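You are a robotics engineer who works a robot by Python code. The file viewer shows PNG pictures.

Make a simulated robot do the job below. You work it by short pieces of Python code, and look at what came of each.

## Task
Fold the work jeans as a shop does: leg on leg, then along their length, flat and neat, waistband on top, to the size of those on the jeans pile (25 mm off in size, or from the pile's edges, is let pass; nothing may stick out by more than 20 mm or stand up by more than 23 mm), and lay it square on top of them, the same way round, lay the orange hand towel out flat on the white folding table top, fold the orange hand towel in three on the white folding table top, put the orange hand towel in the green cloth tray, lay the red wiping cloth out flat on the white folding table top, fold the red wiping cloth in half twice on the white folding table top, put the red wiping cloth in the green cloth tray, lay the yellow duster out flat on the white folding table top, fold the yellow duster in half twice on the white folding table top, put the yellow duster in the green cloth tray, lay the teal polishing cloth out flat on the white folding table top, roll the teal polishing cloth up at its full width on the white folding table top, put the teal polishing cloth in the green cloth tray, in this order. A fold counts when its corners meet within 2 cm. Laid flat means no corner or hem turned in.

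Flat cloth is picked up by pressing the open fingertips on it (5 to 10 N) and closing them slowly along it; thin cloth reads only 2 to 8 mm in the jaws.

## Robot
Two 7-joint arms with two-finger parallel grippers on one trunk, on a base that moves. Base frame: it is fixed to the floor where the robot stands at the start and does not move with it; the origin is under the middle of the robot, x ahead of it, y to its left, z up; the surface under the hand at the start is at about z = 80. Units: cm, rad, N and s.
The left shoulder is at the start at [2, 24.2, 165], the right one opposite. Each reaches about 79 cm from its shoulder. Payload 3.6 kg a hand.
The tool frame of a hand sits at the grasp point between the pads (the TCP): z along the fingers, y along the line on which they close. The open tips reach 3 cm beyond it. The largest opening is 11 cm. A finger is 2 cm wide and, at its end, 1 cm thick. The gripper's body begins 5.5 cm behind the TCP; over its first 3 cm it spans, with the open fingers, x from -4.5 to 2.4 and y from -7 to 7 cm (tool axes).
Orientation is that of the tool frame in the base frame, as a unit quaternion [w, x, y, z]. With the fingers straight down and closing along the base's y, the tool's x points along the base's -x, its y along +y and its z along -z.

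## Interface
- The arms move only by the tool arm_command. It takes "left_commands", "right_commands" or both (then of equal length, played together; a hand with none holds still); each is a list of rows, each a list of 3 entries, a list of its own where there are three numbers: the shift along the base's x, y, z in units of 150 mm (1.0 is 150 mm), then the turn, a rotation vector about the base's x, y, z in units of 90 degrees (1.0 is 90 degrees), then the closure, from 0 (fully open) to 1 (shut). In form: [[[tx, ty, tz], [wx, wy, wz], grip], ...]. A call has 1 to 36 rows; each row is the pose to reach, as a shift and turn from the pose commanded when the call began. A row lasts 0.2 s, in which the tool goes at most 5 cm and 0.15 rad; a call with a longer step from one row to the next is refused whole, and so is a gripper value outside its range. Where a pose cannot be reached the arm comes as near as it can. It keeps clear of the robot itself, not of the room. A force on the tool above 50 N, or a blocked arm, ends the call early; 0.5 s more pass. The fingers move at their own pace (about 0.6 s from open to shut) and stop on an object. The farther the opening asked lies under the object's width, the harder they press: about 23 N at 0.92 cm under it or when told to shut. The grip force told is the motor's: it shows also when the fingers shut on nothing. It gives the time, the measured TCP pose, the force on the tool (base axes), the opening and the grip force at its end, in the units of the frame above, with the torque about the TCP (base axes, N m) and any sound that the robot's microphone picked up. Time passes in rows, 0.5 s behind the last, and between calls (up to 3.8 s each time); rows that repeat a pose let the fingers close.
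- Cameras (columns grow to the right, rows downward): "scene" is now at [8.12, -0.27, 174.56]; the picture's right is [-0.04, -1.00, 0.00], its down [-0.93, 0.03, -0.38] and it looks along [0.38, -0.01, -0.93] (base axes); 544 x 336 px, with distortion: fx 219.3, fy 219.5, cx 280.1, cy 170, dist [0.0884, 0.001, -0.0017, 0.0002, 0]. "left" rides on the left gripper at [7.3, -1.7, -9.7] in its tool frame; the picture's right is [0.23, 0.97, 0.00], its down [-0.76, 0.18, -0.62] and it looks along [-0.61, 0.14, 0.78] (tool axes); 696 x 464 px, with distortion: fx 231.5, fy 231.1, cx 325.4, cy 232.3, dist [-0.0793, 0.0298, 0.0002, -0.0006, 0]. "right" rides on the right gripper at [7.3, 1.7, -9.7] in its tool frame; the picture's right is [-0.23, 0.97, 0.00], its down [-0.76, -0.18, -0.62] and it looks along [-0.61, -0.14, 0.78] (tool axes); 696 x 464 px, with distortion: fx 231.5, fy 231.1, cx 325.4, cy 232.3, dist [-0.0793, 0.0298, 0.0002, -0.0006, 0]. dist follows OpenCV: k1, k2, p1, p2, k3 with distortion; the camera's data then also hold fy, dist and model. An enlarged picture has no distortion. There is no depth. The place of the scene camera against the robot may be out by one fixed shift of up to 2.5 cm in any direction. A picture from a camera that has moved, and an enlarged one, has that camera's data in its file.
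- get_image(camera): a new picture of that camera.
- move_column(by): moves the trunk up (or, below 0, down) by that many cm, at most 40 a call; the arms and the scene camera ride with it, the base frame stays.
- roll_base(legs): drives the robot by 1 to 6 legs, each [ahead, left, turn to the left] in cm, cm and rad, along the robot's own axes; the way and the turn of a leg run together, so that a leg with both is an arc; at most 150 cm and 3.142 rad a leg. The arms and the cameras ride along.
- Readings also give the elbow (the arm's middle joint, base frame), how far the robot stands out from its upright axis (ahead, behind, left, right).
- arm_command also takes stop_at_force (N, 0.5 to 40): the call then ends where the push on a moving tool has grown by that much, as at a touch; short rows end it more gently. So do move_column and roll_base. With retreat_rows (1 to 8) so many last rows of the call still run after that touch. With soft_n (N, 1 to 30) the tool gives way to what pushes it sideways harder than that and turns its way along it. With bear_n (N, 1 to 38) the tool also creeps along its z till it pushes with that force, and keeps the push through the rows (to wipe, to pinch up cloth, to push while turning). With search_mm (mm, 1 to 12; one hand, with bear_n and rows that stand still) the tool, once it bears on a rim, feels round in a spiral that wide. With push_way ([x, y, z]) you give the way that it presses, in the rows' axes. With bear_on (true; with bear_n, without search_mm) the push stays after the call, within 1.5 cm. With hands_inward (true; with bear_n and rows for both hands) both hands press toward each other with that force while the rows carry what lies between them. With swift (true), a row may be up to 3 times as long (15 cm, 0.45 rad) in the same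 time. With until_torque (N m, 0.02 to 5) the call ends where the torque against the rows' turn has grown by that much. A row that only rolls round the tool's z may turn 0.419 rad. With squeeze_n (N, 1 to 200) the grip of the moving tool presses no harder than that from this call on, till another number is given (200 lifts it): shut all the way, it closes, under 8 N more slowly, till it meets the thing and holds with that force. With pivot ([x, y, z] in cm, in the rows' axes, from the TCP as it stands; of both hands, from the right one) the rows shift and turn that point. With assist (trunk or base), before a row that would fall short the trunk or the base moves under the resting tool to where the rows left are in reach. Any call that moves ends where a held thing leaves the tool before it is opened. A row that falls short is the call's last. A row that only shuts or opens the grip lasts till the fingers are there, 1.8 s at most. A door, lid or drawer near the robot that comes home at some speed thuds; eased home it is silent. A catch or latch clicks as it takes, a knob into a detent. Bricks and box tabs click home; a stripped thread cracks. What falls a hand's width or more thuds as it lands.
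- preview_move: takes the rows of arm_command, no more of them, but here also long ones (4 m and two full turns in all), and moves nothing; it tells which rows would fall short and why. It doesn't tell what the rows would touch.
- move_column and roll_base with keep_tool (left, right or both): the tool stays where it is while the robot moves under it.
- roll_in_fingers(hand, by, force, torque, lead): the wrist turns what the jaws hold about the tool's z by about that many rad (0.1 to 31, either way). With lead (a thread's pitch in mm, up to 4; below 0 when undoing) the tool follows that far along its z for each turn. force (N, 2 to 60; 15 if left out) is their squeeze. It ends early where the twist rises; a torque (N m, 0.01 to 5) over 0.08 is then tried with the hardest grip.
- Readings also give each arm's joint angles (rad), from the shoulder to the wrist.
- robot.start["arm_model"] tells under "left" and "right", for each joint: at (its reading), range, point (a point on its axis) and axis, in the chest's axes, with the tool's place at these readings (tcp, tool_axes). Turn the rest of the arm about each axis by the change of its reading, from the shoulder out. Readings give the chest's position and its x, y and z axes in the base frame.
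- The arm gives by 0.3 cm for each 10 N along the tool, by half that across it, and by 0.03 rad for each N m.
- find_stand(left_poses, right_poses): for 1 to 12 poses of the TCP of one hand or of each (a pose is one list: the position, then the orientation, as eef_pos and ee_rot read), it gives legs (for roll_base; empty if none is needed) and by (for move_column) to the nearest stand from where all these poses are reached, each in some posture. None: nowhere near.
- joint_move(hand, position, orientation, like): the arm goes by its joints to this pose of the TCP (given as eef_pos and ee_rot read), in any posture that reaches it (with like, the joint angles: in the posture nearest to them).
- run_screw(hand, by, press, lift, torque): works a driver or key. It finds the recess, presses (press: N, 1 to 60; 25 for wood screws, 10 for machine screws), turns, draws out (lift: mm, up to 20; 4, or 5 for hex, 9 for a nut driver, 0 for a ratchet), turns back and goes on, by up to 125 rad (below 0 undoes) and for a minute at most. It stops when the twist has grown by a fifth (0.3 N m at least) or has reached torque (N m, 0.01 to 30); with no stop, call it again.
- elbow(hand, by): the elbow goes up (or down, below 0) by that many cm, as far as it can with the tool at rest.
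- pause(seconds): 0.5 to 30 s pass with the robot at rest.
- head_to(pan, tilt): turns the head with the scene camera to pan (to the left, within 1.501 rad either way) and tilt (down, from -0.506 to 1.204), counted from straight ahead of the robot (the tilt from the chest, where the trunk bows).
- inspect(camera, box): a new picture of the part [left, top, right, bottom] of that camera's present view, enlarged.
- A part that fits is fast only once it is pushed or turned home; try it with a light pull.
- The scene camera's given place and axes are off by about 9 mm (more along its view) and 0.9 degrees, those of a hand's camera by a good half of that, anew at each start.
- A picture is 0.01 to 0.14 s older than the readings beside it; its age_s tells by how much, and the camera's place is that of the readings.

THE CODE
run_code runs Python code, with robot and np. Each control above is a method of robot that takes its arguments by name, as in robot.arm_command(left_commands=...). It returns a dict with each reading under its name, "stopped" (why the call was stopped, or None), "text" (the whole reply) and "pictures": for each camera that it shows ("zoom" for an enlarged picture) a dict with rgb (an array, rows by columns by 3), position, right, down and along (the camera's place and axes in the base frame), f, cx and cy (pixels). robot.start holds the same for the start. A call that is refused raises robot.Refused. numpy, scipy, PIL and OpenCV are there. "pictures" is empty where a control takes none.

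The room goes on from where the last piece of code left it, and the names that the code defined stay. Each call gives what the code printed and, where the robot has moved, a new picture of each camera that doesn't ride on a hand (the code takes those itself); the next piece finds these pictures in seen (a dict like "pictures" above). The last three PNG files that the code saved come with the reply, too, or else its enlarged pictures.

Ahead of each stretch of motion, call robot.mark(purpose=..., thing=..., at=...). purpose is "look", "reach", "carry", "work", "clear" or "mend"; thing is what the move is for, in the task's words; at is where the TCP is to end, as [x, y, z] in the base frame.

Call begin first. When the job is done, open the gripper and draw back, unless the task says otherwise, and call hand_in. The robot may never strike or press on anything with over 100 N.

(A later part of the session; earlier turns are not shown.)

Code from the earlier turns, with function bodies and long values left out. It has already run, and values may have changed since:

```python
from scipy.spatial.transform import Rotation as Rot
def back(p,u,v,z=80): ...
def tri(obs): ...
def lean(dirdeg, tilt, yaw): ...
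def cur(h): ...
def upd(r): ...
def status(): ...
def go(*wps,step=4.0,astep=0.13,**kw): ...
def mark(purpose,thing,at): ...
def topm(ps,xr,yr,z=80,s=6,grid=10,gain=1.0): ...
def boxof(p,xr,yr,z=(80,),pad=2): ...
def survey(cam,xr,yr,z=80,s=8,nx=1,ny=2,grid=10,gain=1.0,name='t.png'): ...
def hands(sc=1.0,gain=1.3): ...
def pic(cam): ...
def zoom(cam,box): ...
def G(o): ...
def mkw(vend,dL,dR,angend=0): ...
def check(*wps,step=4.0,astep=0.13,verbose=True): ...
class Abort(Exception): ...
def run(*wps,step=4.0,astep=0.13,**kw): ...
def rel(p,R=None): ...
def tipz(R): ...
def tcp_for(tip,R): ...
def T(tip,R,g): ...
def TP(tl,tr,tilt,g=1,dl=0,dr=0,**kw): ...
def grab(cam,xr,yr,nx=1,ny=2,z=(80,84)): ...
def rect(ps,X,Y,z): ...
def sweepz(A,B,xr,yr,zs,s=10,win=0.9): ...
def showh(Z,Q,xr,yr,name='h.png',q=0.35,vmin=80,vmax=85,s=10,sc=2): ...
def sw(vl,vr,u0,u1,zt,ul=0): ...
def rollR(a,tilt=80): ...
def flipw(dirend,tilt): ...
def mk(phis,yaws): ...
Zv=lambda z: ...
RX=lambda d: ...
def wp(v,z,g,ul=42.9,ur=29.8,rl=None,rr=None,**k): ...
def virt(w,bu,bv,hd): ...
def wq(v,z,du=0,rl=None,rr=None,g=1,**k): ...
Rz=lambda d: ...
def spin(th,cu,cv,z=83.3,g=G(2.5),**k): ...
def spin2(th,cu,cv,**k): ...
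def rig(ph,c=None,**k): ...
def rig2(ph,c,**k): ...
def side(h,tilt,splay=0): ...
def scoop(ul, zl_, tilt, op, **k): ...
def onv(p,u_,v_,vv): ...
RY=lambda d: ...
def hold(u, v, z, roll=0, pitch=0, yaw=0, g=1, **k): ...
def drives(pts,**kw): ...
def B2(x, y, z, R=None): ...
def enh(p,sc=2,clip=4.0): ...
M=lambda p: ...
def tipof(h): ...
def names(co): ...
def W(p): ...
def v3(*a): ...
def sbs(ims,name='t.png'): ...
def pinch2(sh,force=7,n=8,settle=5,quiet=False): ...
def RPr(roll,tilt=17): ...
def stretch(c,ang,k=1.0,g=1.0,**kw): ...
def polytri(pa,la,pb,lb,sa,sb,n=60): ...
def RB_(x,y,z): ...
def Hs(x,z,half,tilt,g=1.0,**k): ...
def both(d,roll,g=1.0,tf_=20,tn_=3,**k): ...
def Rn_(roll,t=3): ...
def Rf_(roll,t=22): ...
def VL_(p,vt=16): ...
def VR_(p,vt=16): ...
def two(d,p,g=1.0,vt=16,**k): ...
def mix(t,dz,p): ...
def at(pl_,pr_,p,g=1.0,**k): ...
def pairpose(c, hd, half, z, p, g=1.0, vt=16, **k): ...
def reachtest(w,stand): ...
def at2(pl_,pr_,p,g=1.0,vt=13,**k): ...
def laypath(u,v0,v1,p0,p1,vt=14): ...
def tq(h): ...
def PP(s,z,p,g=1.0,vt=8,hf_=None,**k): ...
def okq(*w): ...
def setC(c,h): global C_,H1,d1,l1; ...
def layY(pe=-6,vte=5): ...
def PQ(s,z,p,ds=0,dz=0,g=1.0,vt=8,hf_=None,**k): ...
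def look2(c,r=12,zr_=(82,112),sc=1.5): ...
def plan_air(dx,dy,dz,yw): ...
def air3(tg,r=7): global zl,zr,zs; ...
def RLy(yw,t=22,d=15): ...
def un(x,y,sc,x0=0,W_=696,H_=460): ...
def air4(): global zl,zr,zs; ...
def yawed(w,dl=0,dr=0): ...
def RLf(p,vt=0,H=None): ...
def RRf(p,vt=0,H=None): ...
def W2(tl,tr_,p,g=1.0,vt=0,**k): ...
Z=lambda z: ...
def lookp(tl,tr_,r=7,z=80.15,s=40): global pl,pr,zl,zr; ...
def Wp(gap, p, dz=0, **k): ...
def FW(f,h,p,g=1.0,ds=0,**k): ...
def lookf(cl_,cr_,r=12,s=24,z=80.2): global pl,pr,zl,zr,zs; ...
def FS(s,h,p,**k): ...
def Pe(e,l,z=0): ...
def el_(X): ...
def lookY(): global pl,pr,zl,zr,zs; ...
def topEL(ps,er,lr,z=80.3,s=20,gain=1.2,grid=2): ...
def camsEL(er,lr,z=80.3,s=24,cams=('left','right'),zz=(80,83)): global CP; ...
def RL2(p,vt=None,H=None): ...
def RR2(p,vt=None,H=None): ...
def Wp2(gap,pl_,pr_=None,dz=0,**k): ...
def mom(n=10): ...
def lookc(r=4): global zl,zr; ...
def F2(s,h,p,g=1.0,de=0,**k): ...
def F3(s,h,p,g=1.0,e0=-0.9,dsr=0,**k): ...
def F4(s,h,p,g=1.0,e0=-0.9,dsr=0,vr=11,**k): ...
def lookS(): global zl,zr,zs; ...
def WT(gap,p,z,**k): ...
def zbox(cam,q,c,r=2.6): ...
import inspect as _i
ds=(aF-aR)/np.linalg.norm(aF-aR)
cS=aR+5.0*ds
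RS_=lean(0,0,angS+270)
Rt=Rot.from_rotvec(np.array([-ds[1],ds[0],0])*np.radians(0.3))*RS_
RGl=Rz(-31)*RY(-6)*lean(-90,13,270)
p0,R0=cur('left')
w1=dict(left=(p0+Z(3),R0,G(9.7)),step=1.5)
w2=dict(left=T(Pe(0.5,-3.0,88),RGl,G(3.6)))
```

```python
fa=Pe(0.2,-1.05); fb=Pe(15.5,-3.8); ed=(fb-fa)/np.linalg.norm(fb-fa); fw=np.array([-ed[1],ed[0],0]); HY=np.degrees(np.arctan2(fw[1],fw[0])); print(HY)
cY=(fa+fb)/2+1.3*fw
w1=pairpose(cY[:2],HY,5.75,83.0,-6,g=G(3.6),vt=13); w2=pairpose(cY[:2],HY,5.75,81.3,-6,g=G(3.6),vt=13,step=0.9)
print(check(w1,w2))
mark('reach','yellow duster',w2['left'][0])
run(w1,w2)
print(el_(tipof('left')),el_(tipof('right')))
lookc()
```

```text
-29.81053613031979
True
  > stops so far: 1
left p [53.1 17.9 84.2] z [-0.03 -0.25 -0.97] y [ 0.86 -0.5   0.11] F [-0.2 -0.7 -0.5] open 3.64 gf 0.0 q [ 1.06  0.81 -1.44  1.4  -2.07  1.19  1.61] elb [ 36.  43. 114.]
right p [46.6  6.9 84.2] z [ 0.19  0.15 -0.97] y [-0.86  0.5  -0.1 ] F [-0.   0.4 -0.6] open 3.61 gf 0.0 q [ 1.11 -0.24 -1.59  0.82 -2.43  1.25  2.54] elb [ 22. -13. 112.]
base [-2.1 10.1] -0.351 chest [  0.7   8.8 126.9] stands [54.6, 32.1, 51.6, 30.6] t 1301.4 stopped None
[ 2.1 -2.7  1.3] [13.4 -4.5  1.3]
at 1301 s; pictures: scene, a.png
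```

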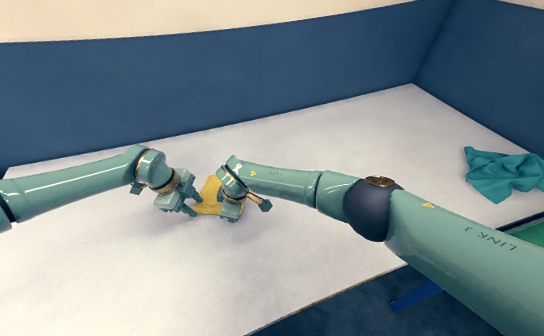

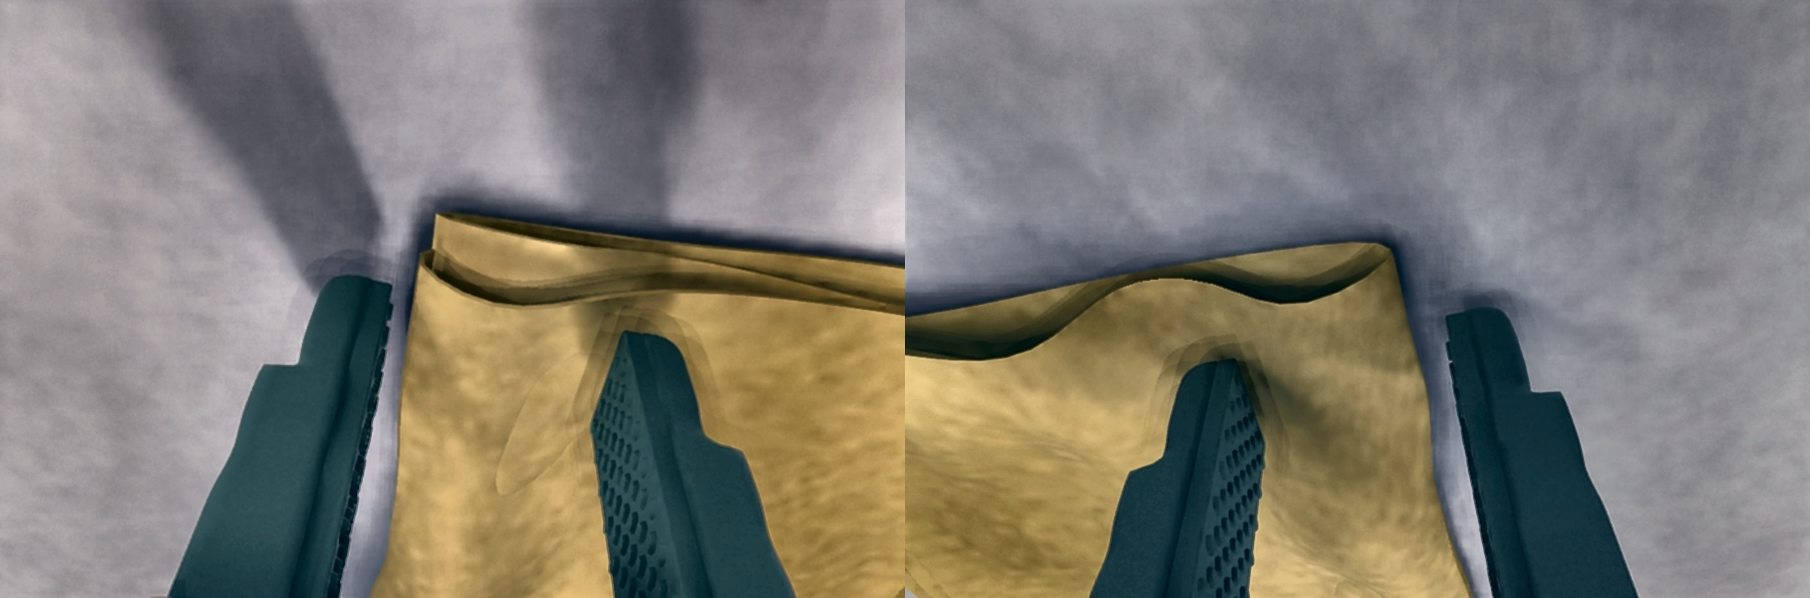

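```python
mark('reach','yellow duster',cur('left')[0]+1.45*fw-Z(0.7))
r=pinch2({'left':1.45*fw,'right':1.45*fw},force=6.5,n=8,settle=6)
lookc()
```

```text
> stops so far: 1
left p [54.4 17.  83.6] z [-0.03 -0.26 -0.97] y [ 0.86 -0.5   0.11] F [-1.7  1.   8.1] open 0.99 gf 22.4 q [ 1.06  0.75 -1.44  1.3  -2.04  1.18  1.55] elb [ 37.  42. 113.]
right p [48.   6.5 83.3] z [ 0.2   0.15 -0.97] y [-0.86  0.49 -0.1 ] F [-1.   0.6  6.1] open 0.66 gf 2.3 q [ 1.1  -0.32 -1.56  0.63 -2.38  1.19  2.42] elb [ 22. -11. 112.]
base [-2.1 10.1] -0.351 chest [  0.7   8.9 126.9] stands [56.0, 32.1, 50.1, 30.9] t 1304.7 stopped None
at 1305 s; pictures: scene, a.png
```

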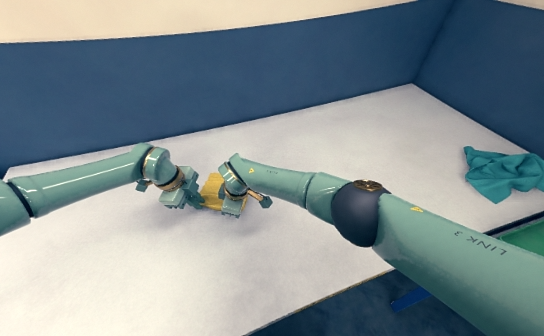

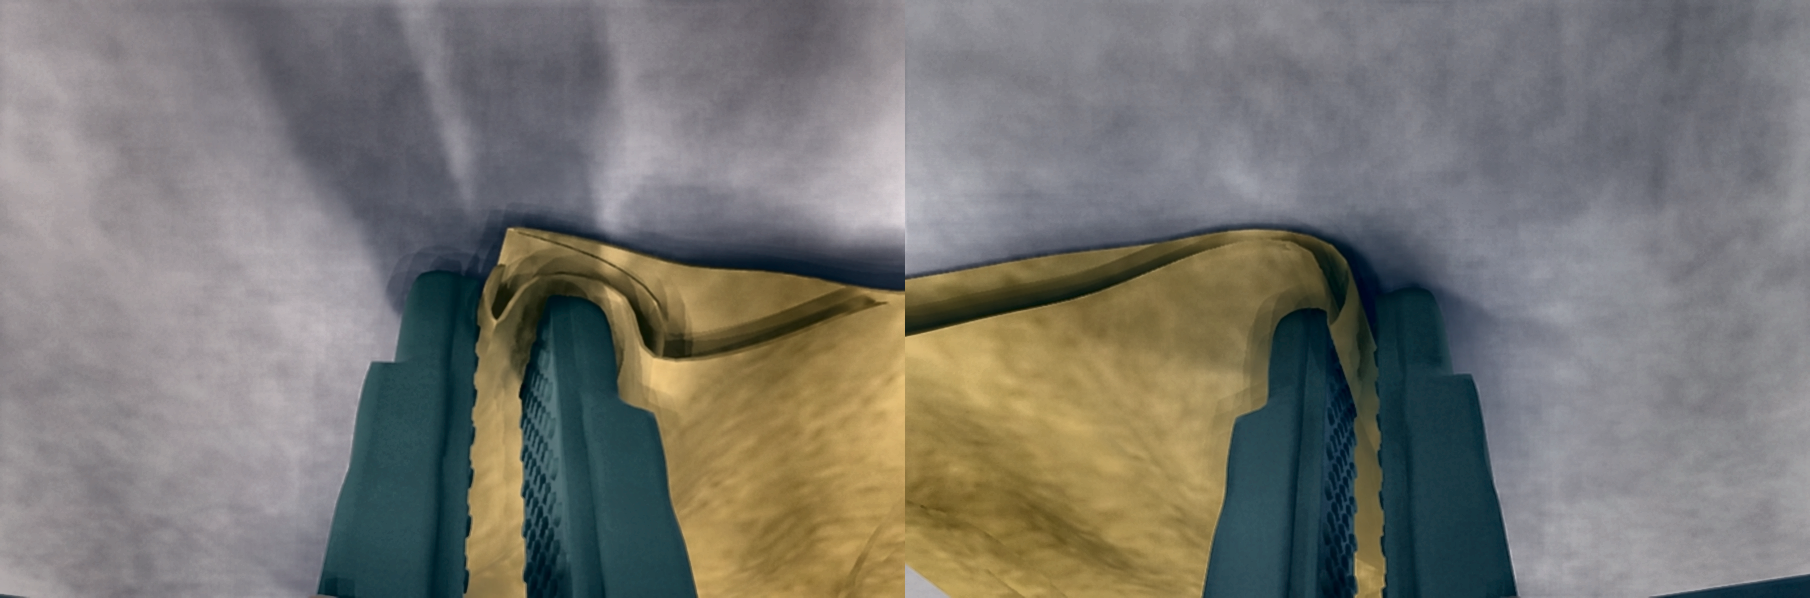

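```python
cG=(tipof('left')+tipof('right'))/2; hfY=np.linalg.norm((tipof('left')-tipof('right'))[:2])/2; print(hfY)
w0=dict(left=(None,None,1.0),right=(None,None,1.0),n=1)
w1=pairpose((cG+0.3*fw)[:2],HY,hfY,86,-10,vt=13,step=2)
w2=pairpose((cG+1.5*fw)[:2],HY,hfY,96,-20,vt=13,step=3)
w3=pairpose((cG-1*fw)[:2],HY,hfY,106,-25,vt=13,step=3)
print(check(w1,w2,w3))
mark('carry','yellow duster',w3['left'][0])
run(w0,w1,w2,w3)
a,b=hands()
```

```text
5.423556039392124
True
  > stops so far: 1
left p [ 52.6  17.9 108.2] z [ 0.25 -0.39 -0.88] y [ 0.79 -0.44  0.42] F [ 0.5 -0.5 -1.3] open 0.27 gf 6.0 q [ 1.36  1.14 -1.27  2.   -2.16  1.39  1.83] elb [ 34.  51. 123.]
right p [ 46.6   7.2 108.2] z [ 0.47 -0.02 -0.88] y [-0.78  0.45 -0.43] F [-0.1 -0.3 -0.9] open 0.31 gf 23.1 q [ 1.62 -0.12 -1.59  1.46 -2.59  1.7   2.8 ] elb [ 25. -19. 126.]
base [-2.1 10.1] -0.351 chest [  1.1   9.  127. ] stands [52.1, 32.1, 58.4, 30.1] t 1308.0 stopped None
at 1308 s; pictures: scene, hands.png
```

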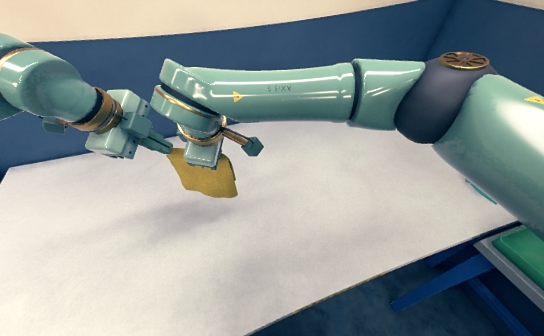

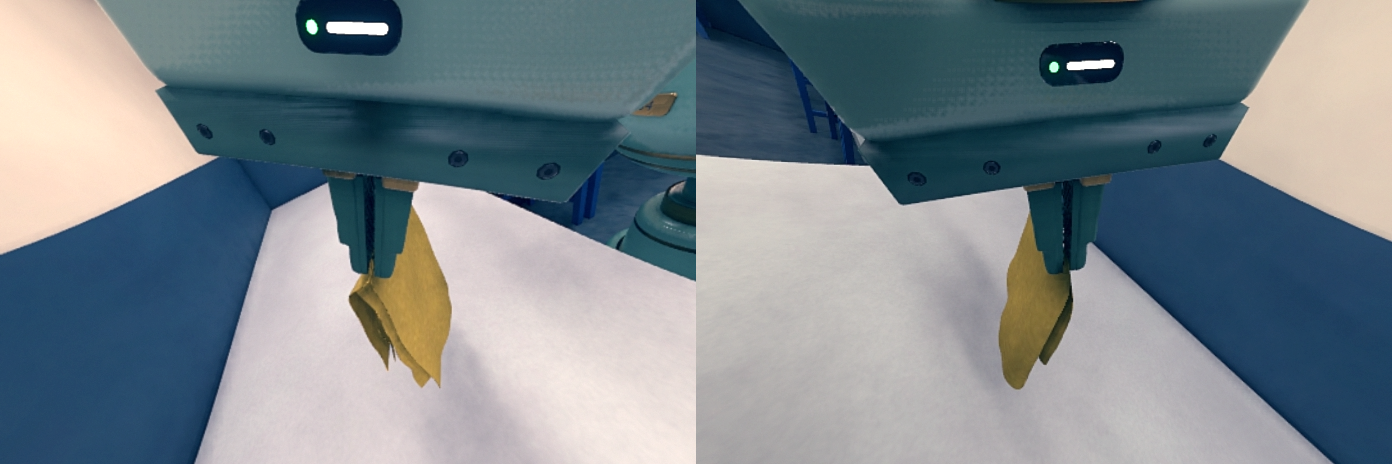

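```python
zl=zoom('left',[225,60,405,240]); zr=zoom('right',[255,60,435,240])
sbs([enh(zl,1.4,2.5).rotate(180),enh(zr,1.4,2.5).rotate(180)],'a.png')
zs=zoom('scene',[140,120,260,210]); enh(zs,1.3,2).save('b.png')
r=upd(robot.pause(seconds=0.5)); status()
```

```text
left p [ 52.5  17.9 108.2] z [ 0.25 -0.39 -0.88] y [ 0.79 -0.45  0.42] F [0.3 0.5 0.7] open 0.27 gf 5.9 q [ 1.36  1.13 -1.27  2.   -2.16  1.39  1.83] elb [ 34.  51. 123.]
right p [ 46.6   7.2 108.2] z [ 0.47 -0.02 -0.88] y [-0.78  0.45 -0.43] F [-0.   0.2  0.3] open 0.31 gf 22.9 q [ 1.62 -0.12 -1.59  1.46 -2.59  1.7   2.8 ] elb [ 25. -19. 126.]
base [-2.1 10.1] -0.351 chest [  1.   9. 127.] stands [52.1, 32.1, 58.4, 30.1] t 1310.2 stopped None
at 1310 s; pictures: scene, a.png, b.png
```

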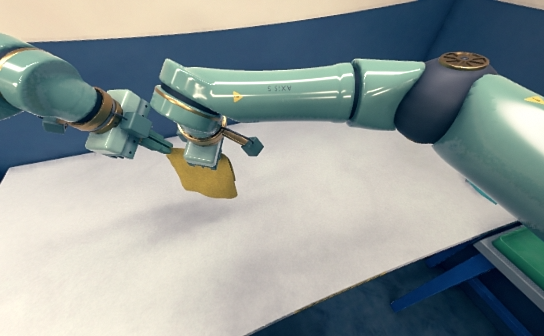

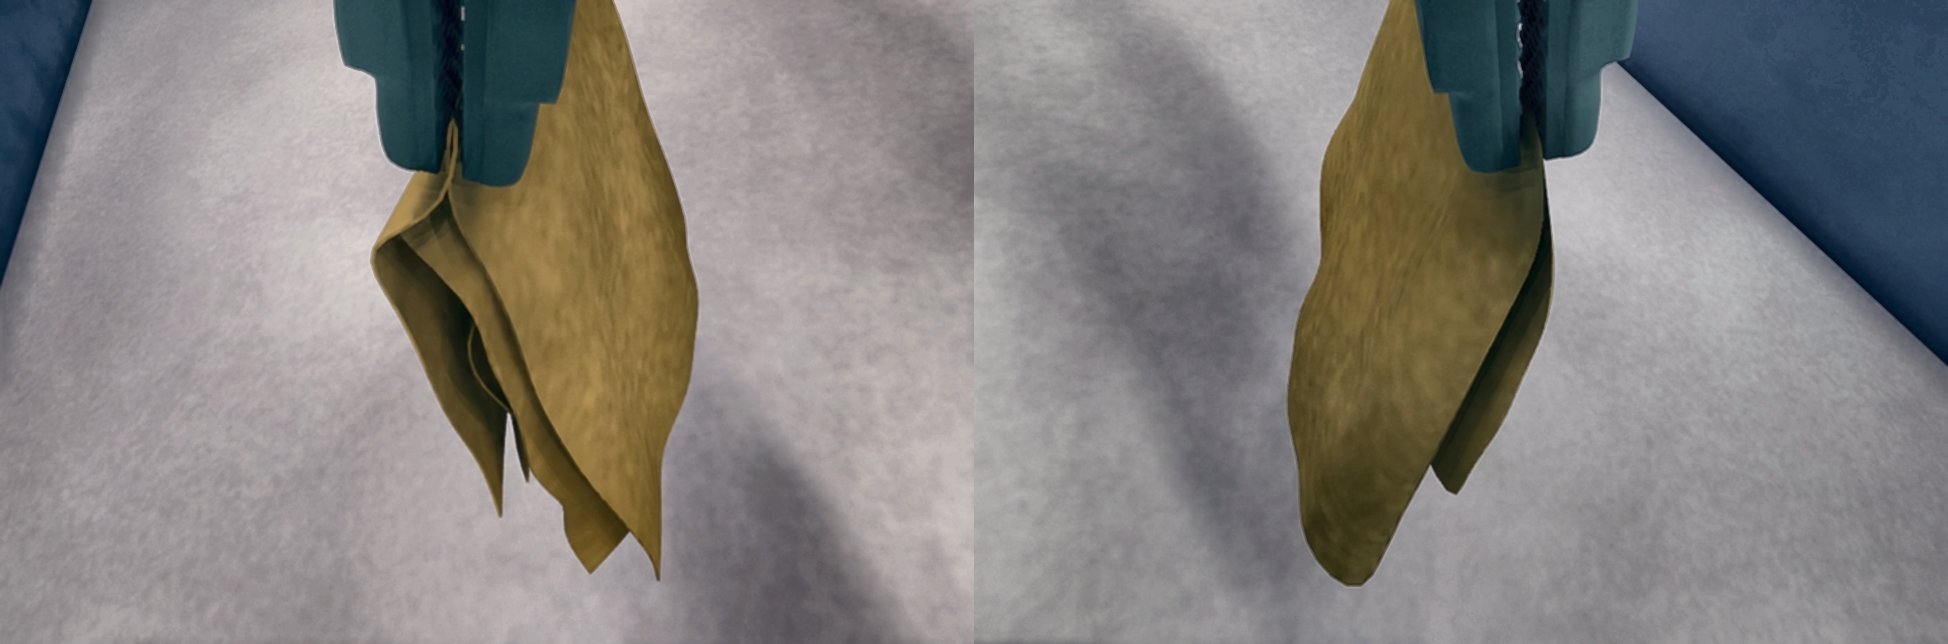

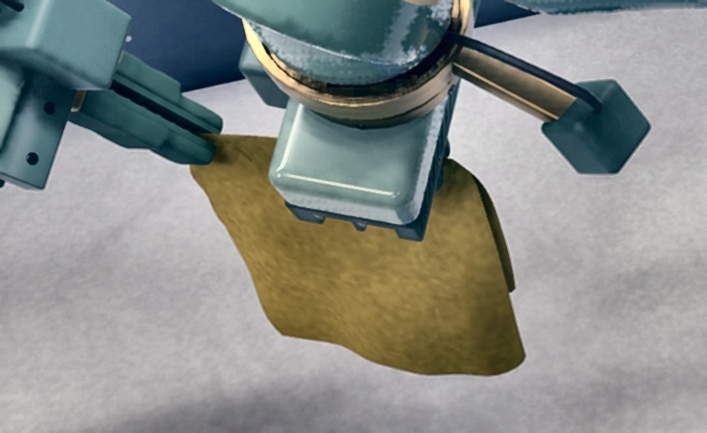

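```python
mark('carry','yellow duster',v3(12,-72,108))
r=drives([(-13,-2,-68),(-12.5,-19,-80)])
a,b=hands()
print(tipof('left'),tipof('right'))
```

```text
left p [ 22.7 -62.3 108.3] z [-0.21 -0.41 -0.88] y [ 0.02 -0.91  0.42] F [-0.7  0.5 -0.1] open 0.27 gf 6.1 q [ 1.36  1.13 -1.27  2.   -2.16  1.39  1.83] elb [ 42. -30. 123.]
right p [ 10.4 -62.5 108.2] z [ 0.22 -0.41 -0.88] y [-0.01  0.9  -0.43] F [ 0.7 -0.3  0.1] open 0.31 gf 23.2 q [ 1.62 -0.12 -1.59  1.46 -2.59  1.7   2.8 ] elb [-23. -58. 126.]
base [-11.9 -19.3] -1.391 chest [-11.3 -22.2 127. ] stands [52.1, 32.1, 58.4, 30.1] t 1315.4 stopped None
[ 22.09232279 -63.5104295  105.62625526] [ 11.04995843 -63.75293088 105.54163826]
at 1316 s; pictures: scene, hands.png
```

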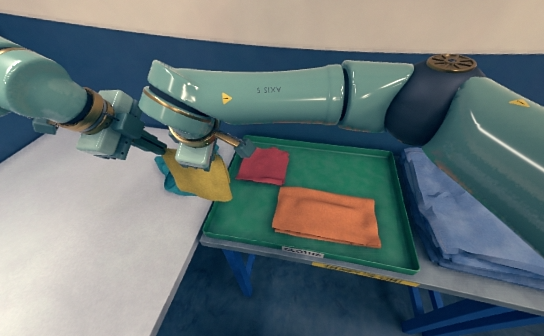

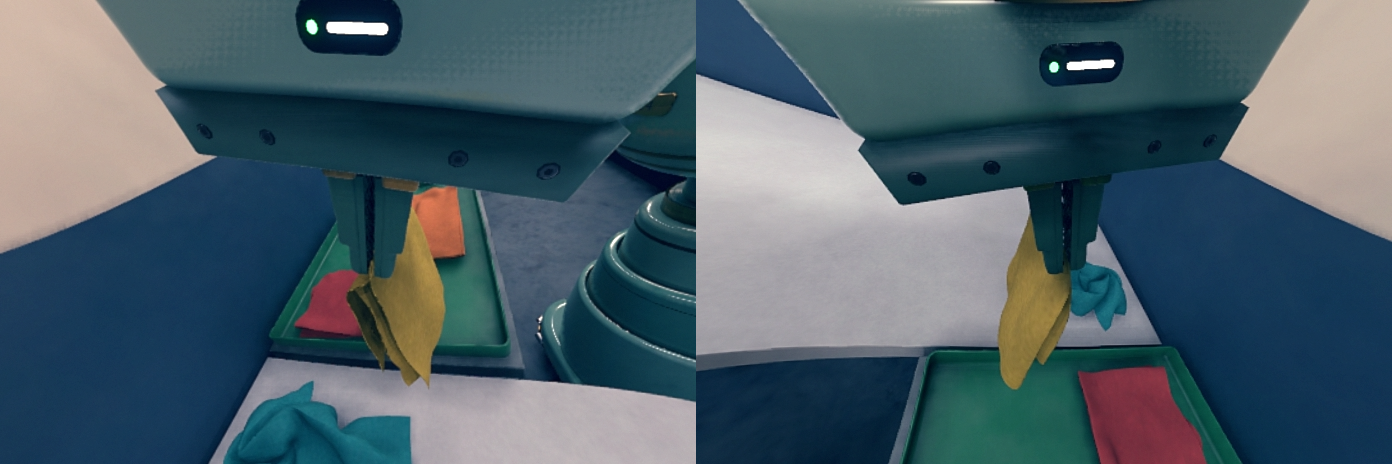

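```python
ps=pic('scene'); pr=pic('right'); pl=pic('left')
zs=zoom('scene',boxof(ps,(-12,22),(-100,-52),(80,85))); zr=zoom('right',boxof(pr,(-2,20),(-98,-54),(80,85))); zl=zoom('left',boxof(pl,(-8,20),(-98,-54),(80,85)))
sbs([topm([ps,zs],(-12,22),(-100,-52),80.8,14,4,1.3),topm([pr,zr],(-12,22),(-100,-52),80.8,14,4,1.3),topm([pl,zl],(-12,22),(-100,-52),80.8,14,4,1.3)],'a.png')
```

```text
at 1317 s; pictures: none, as the robot has not moved
```

View /tmp/a.png

```text
The path /tmp/a.png does not exist. Please provide a valid path.
```

```python
import os; print(os.getcwd()); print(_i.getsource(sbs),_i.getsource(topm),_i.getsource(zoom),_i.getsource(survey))
sbs([topm([ps,zs],(-12,22),(-100,-52),80.8,14,4,1.3),topm([pr,zr],(-12,22),(-100,-52),80.8,14,4,1.3),topm([pl,zl],(-12,22),(-100,-52),80.8,14,4,1.3)],'tr.png')
```

```text
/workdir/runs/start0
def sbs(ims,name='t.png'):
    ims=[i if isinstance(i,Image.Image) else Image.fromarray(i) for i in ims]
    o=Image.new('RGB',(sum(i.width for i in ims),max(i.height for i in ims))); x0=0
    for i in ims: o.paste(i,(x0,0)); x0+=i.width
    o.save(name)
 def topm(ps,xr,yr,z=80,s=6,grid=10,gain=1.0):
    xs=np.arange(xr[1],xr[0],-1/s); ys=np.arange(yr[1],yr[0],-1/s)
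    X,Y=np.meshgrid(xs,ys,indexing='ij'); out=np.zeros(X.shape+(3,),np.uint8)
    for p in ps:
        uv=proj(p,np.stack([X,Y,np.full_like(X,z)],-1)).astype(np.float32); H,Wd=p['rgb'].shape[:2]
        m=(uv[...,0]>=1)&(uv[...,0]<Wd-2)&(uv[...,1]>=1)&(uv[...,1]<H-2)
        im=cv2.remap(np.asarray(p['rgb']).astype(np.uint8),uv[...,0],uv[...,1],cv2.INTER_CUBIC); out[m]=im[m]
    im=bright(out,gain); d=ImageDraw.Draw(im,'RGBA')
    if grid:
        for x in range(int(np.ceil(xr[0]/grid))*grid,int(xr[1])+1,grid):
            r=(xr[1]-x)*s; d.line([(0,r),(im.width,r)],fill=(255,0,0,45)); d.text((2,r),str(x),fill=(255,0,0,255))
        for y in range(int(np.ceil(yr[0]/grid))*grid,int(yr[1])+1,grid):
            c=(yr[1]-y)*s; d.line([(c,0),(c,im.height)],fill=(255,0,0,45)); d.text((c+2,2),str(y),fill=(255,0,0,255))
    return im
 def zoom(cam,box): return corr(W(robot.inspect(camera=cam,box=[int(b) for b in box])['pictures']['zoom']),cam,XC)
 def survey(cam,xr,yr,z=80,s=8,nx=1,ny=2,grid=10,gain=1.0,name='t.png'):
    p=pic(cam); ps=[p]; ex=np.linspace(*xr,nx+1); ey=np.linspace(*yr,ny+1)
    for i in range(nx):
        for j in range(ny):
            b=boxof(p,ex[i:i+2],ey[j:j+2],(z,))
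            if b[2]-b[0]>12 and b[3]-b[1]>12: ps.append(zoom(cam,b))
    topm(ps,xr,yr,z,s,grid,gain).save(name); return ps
at 1317 s; pictures: none, as the robot has not moved
```

View /workdir/runs/start0/tr.png

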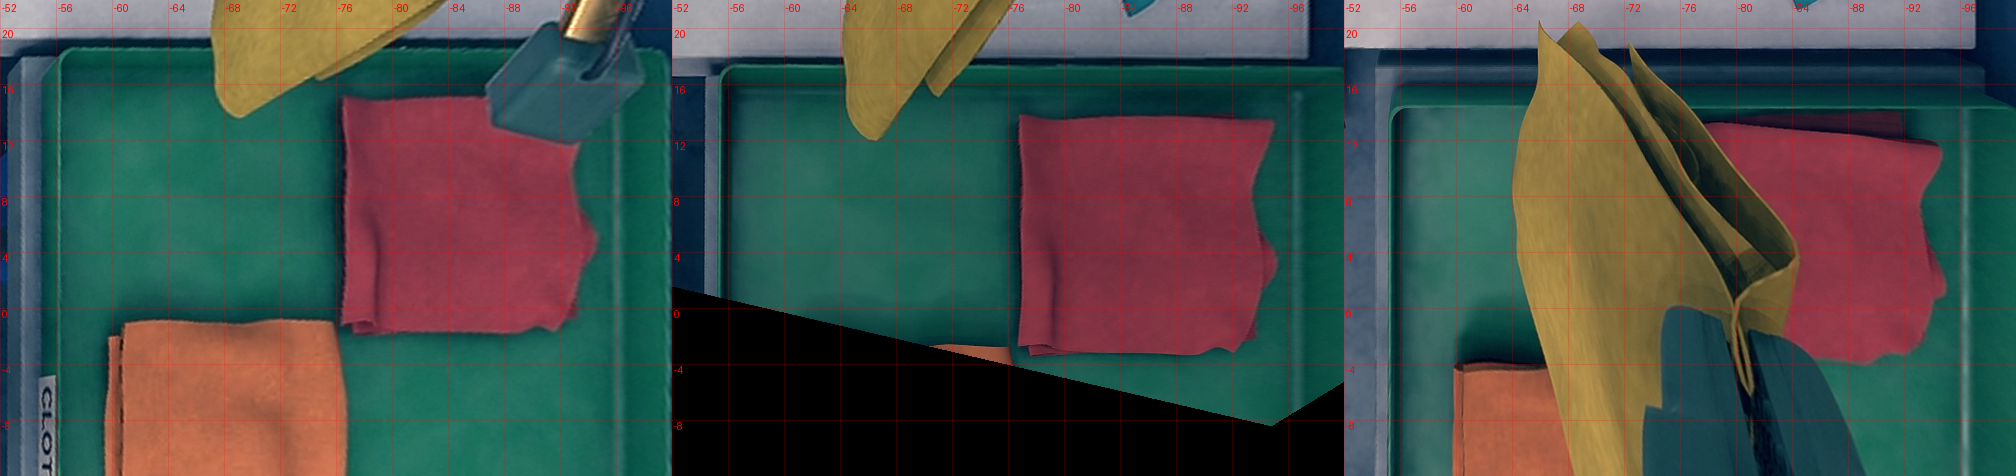

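```python
def tri2(obs):
    A=np.zeros((3,3)); b=np.zeros(3); R_=[]
    for p,X in obs:
        o=np.asarray(p['position']); d=np.asarray(X,float)-o; d/=np.linalg.norm(d); M=np.eye(3)-np.outer(d,d); A+=M; b+=M@o; R_.append((o,d))
    X=np.linalg.solve(A,b); return np.round(X,1),[round(float(np.linalg.norm(np.cross(X-o,d))),2) for o,d in R_]
print(ps['position'],pr['position'],pl['position'])
zs2=zoom('scene',[150,135,250,215]); zl2=zoom('left',[240,60,380,200]); zr2=zoom('right',[290,60,430,200])
sbs([enh(zs2,0.9,2),enh(zl2,0.9,2),enh(zr2,0.9,2)],'a.png'); print(zs2['rgb'].shape,zl2['rgb'].shape)
print(tri2([(ps,(13.6-1.2,-69,80.8)),(pr,(12.1,-66.5,80.8))]),tri2([(ps,(16.2-1.2,-74.6,80.8)),(pr,(15.2,-71,80.8))]))
```

```text
[ -8.23482637 -31.90313035 140.26918719] [  0.42979493 -57.60358685 115.13310001] [ 31.95434009 -57.32653934 114.49062409]
(333, 544, 3) (460, 696, 3)
(array([  9.9, -64.8,  87.6]), [0.12, 0.12]) (array([ 10.7, -66.8,  91.6]), [0.1, 0.1])
at 1317 s; pictures: a.png
```

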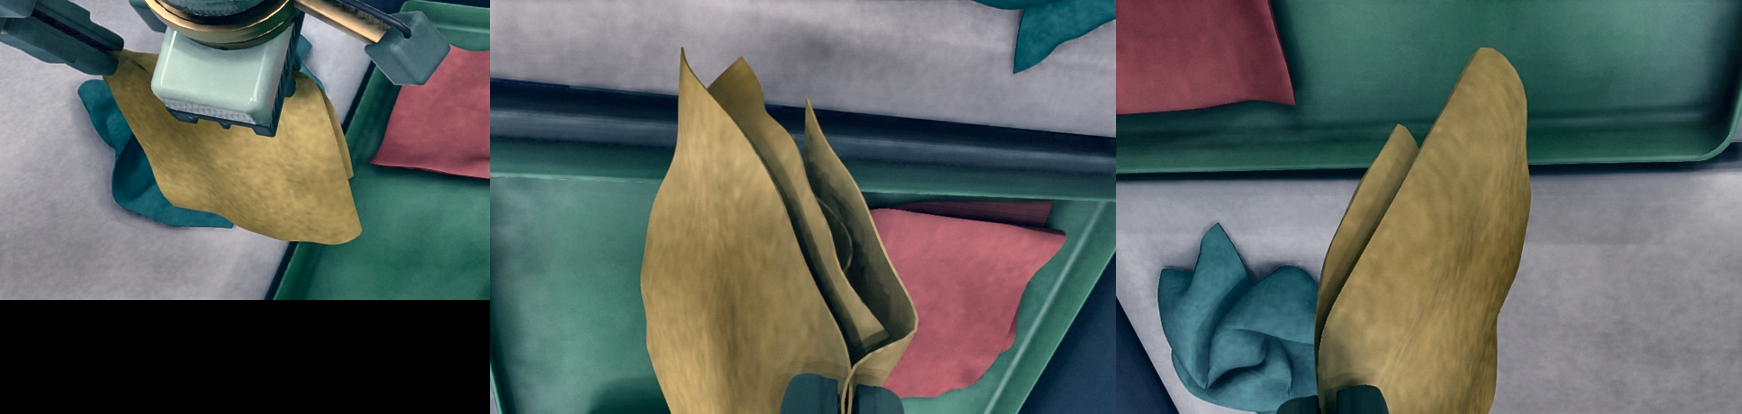

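```python
s=0.9
A_=back(zs2,372/s,165/s,81.2); B_=back(zr2,(1295-1116)/s,103/s,81.2); print(A_,B_)
zs3=dict(zs2); zs3['position']=np.asarray(zs2['position'])+(B_-A_)
print('fold end bottom',tri([(zs3,361/s,234/s),(zr2,(1480-1116)/s,47/s)]))
print('L1',tri([(zs3,163/s,203/s),(zl2,(682-490)/s,47/s)]))
for nm,p,x,y in[('topfold',zr2,1397-1116,124),('L4',zl2,807-490,98),('L2',zl2,742-490,57)]:
    print(nm,[np.round(back(p,x/s,y/s,z),1) for z in(90,92,94)])
print(np.round(back(zs3,112/s,68/s,105.3),1),tipof('left'))
enh(zs2,2.2,3).save('a.png')
```

```text
[ 14.73058263 -75.96407401  81.2       ] [ 13.66016827 -76.52548743  81.2       ]
fold end bottom (array([  9.51611648, -64.54896124,  88.50376559]), [np.float64(0.09937198426686374), np.float64(0.0993719842668665)])
L1 (array([ 23.98507131, -63.29479182,  90.79320429]), [np.float64(0.07690354385382166), np.float64(0.07690354385383845)])
topfold [array([ 11.2, -67.4,  90. ]), array([ 10.4, -66.7,  92. ]), array([  9.5, -65.9,  94. ])]
L4 [array([ 22.5, -68.2,  90. ]), array([ 23.3, -67.4,  92. ]), array([ 24.1, -66.5,  94. ])]
L2 [array([ 23.6, -65.6,  90. ]), array([ 24.3, -64.9,  92. ]), array([ 25. , -64.3,  94. ])]
[ 21.9 -63.  105.3] [ 22.09232279 -63.5104295  105.62625526]
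at 1317 s; pictures: a.png
```

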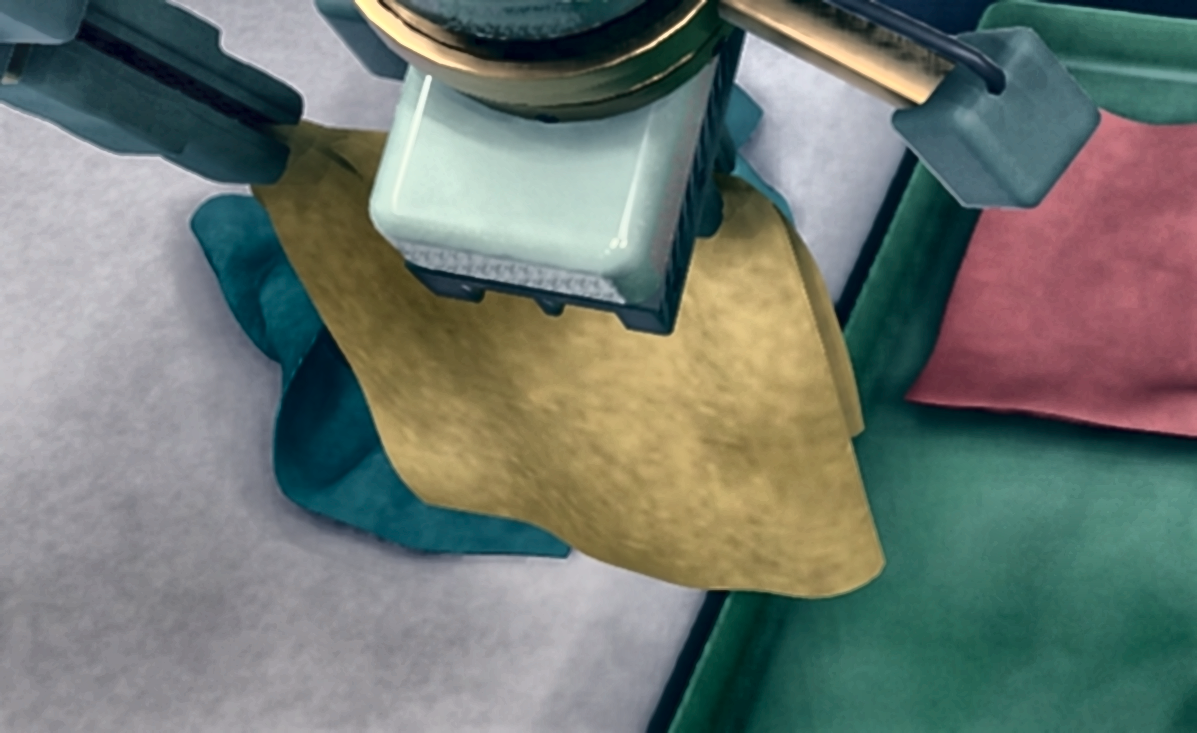

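```python
def TY(vl,zl_,vr,zr_,p,uc=6.3,g=1.0,dist=10.95,vt=13,**k):
    du=np.sqrt(dist**2-(vl-vr)**2-(zl_-zr_)**2)/2; Rh=Rz(-90)
    return dict(left=T(v3(uc+du,vl,zl_),Rh*RY(p)*lean(-90,vt,270),g),right=T(v3(uc-du,vr,zr_),Rh*RY(p)*lean(90,vt,90),g),**k)
w1=TY(-72,103,-71.5,104,-25,uc=7.5,step=3); w2=TY(-75.0,98,-74.2,99.8,-25,step=2); w3=TY(-75.0,95.6,-74.2,97.6,-25,step=0.9)
w4=TY(-72,92.2,-71.6,93.6,-25,step=1.2); w5=TY(-67,87.5,-67.2,88.3,-23,step=1.5); w6=TY(-61,82.2,-62.2,82.3,-20,step=1.5)
print(check(w1,w2,w3,w4,w5,w6))
mark('carry','yellow duster',w6['left'][0])
run(w1,w2,w3)
a,b=hands()
```

```text
True
  > stops so far: 1
left p [ 12.3 -73.7  98.3] z [-0.22 -0.41 -0.88] y [ 0.   -0.91  0.42] F [ 0.2  0.2 -0.2] open 0.27 gf 5.9 q [ 1.25  0.61 -1.34  1.51 -2.35  1.25  1.89] elb [ 33. -42. 117.]
right p [  0.3 -72.9 100. ] z [ 0.22 -0.41 -0.88] y [-0.    0.91 -0.42] F [ 0.   0.4 -0.7] open 0.31 gf 23.2 q [ 1.44  0.18 -1.6   1.45 -2.61  1.44  2.66] elb [-32. -59. 120.]
base [-11.9 -19.3] -1.391 chest [-11.3 -22.2 127. ] stands [61.5, 32.1, 47.0, 33.0] t 1319.4 stopped None
at 1320 s; pictures: scene, hands.png
```

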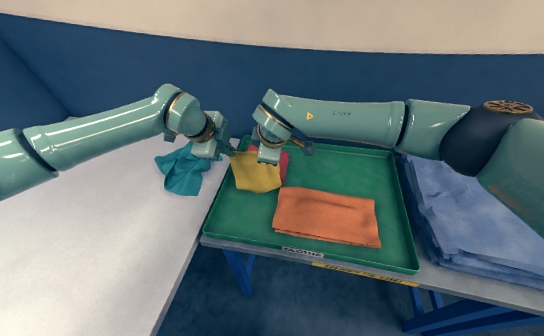

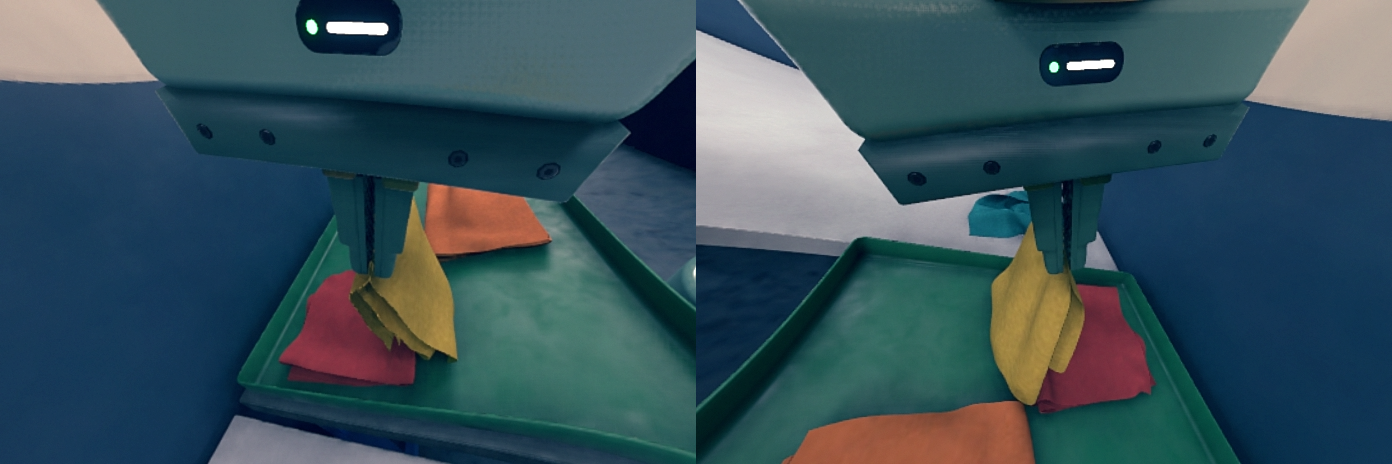

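```python
def lookY(vr=(-82,-56)):
    global zl,zr,zs,pl,pr,ps
    ps=pic('scene'); pr=pic('right'); pl=pic('left')
    zs=zoom('scene',boxof(ps,(-6,18),vr,(80,85))); zr=zoom('right',boxof(pr,(-4,16),vr,(80,85))); zl=zoom('left',boxof(pl,(-4,16),vr,(80,85)))
    sbs([enh(zl,1.3,2.5).rotate(180),enh(zr,1.3,2.5).rotate(180)],'b.png')
    sbs([topm([pl,zl],(-6,18),vr,81,24,2,1.3),topm([pr,zr],(-6,18),vr,81,24,2,1.3),topm([ps,zs],(-6,18),vr,81,24,2,1.3)],'a.png')
lookY()
```

```text
at 1320 s; pictures: b.png, a.png
```

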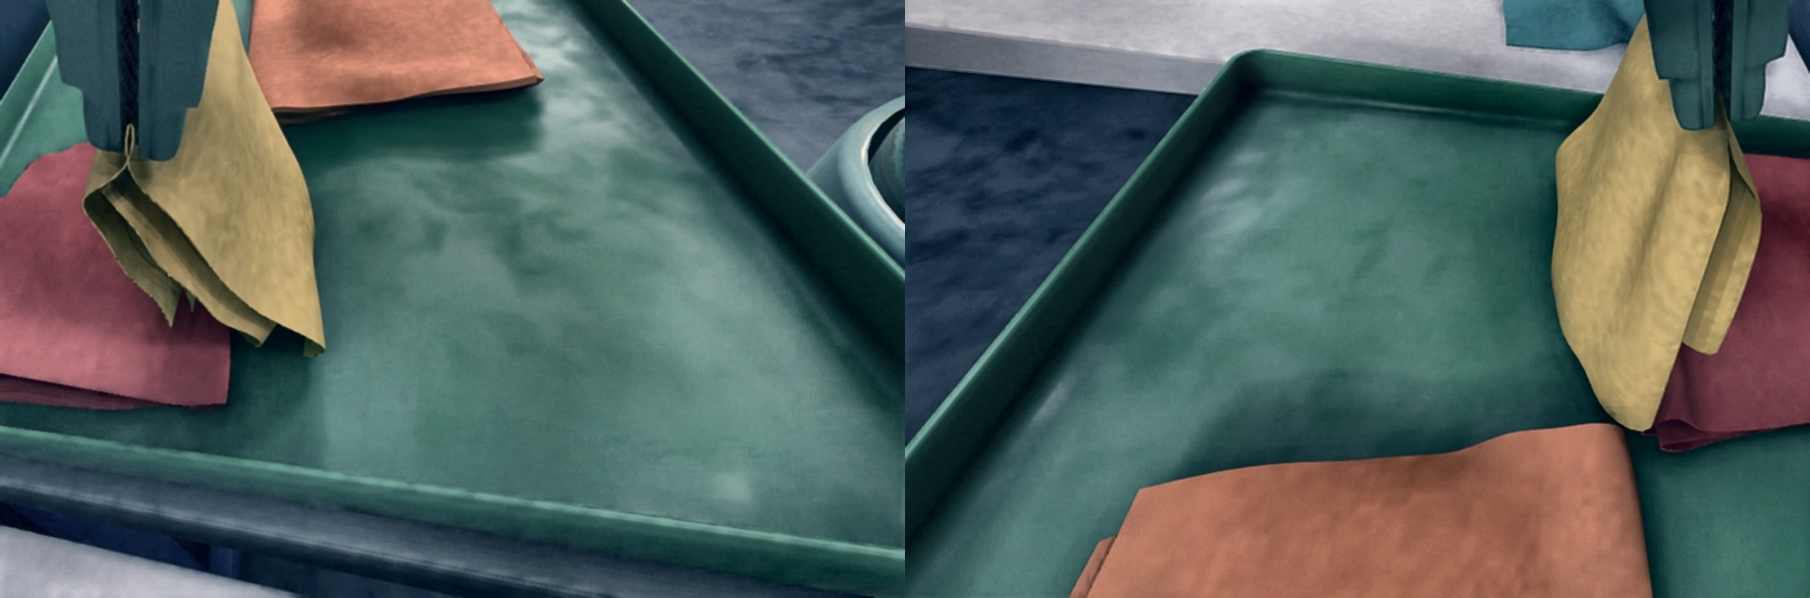

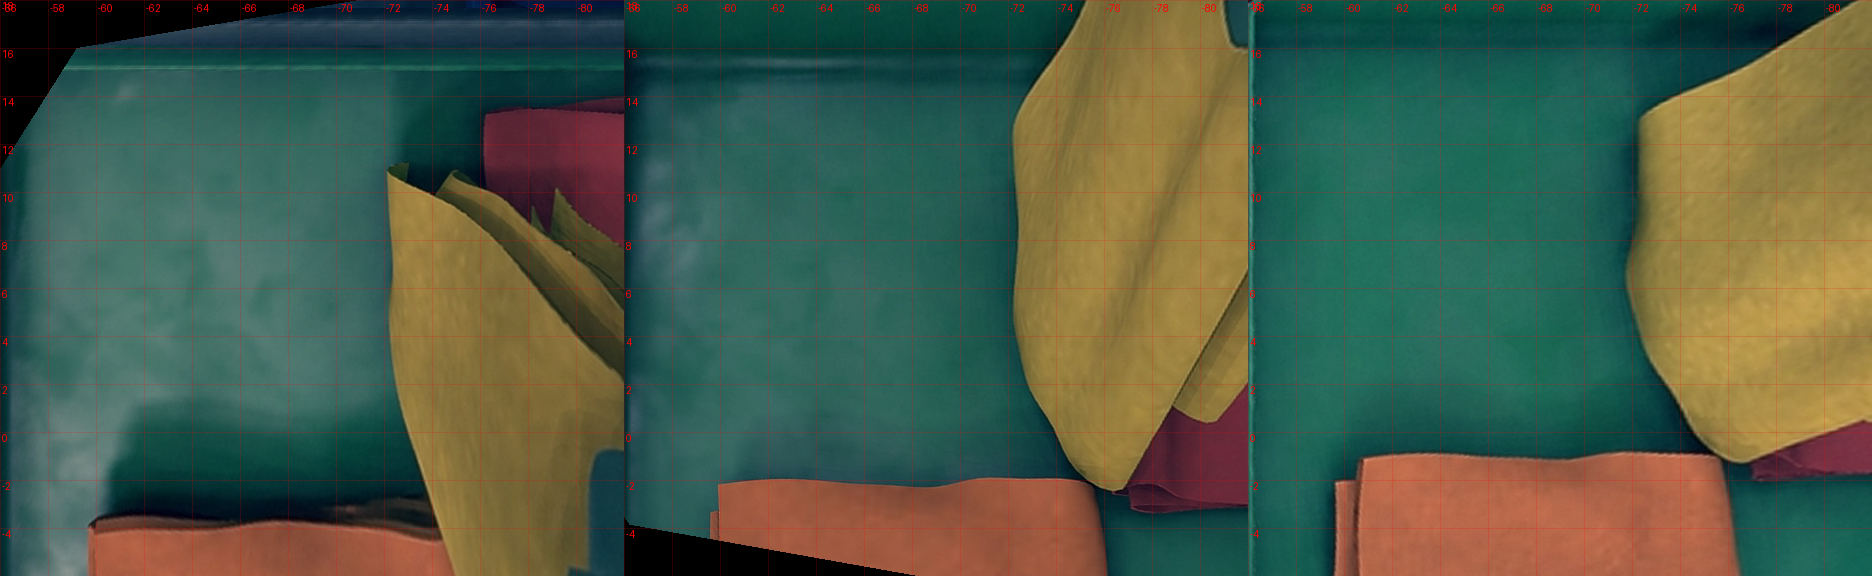

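```python
w3=TY(-75.0,96.2,-73.3,98.0,-25,uc=7.8,step=0.7)
w4=TY(-72,92.4,-71.0,93.8,-25,uc=7.6,step=1.2); w5=TY(-66.8,87.5,-67.0,88.3,-23,uc=7.0,step=1.5)
run(w3,w4,w5)
lookY()
```

```text
> stops so far: 1
left p [ 13.1 -65.5  90.2] z [-0.23 -0.38 -0.9 ] y [-0.   -0.92  0.39] F [-0.2  0.1  0.7] open 0.27 gf 5.9 q [ 1.05  0.76 -1.39  1.73 -2.48  1.13  2.06] elb [ 36. -37. 113.]
right p [  0.9 -65.8  91.2] z [ 0.23 -0.39 -0.89] y [ 0.    0.92 -0.4 ] F [ 0.1 -0.6  1.3] open 0.31 gf 22.7 q [ 1.27  0.16 -1.7   1.54 -2.8   1.41  2.88] elb [-32. -57. 115.]
base [-11.9 -19.3] -1.391 chest [-11.4 -22.2 127. ] stands [53.8, 32.1, 50.6, 32.2] t 1323.2 stopped None
at 1323 s; pictures: scene, b.png, a.png
```

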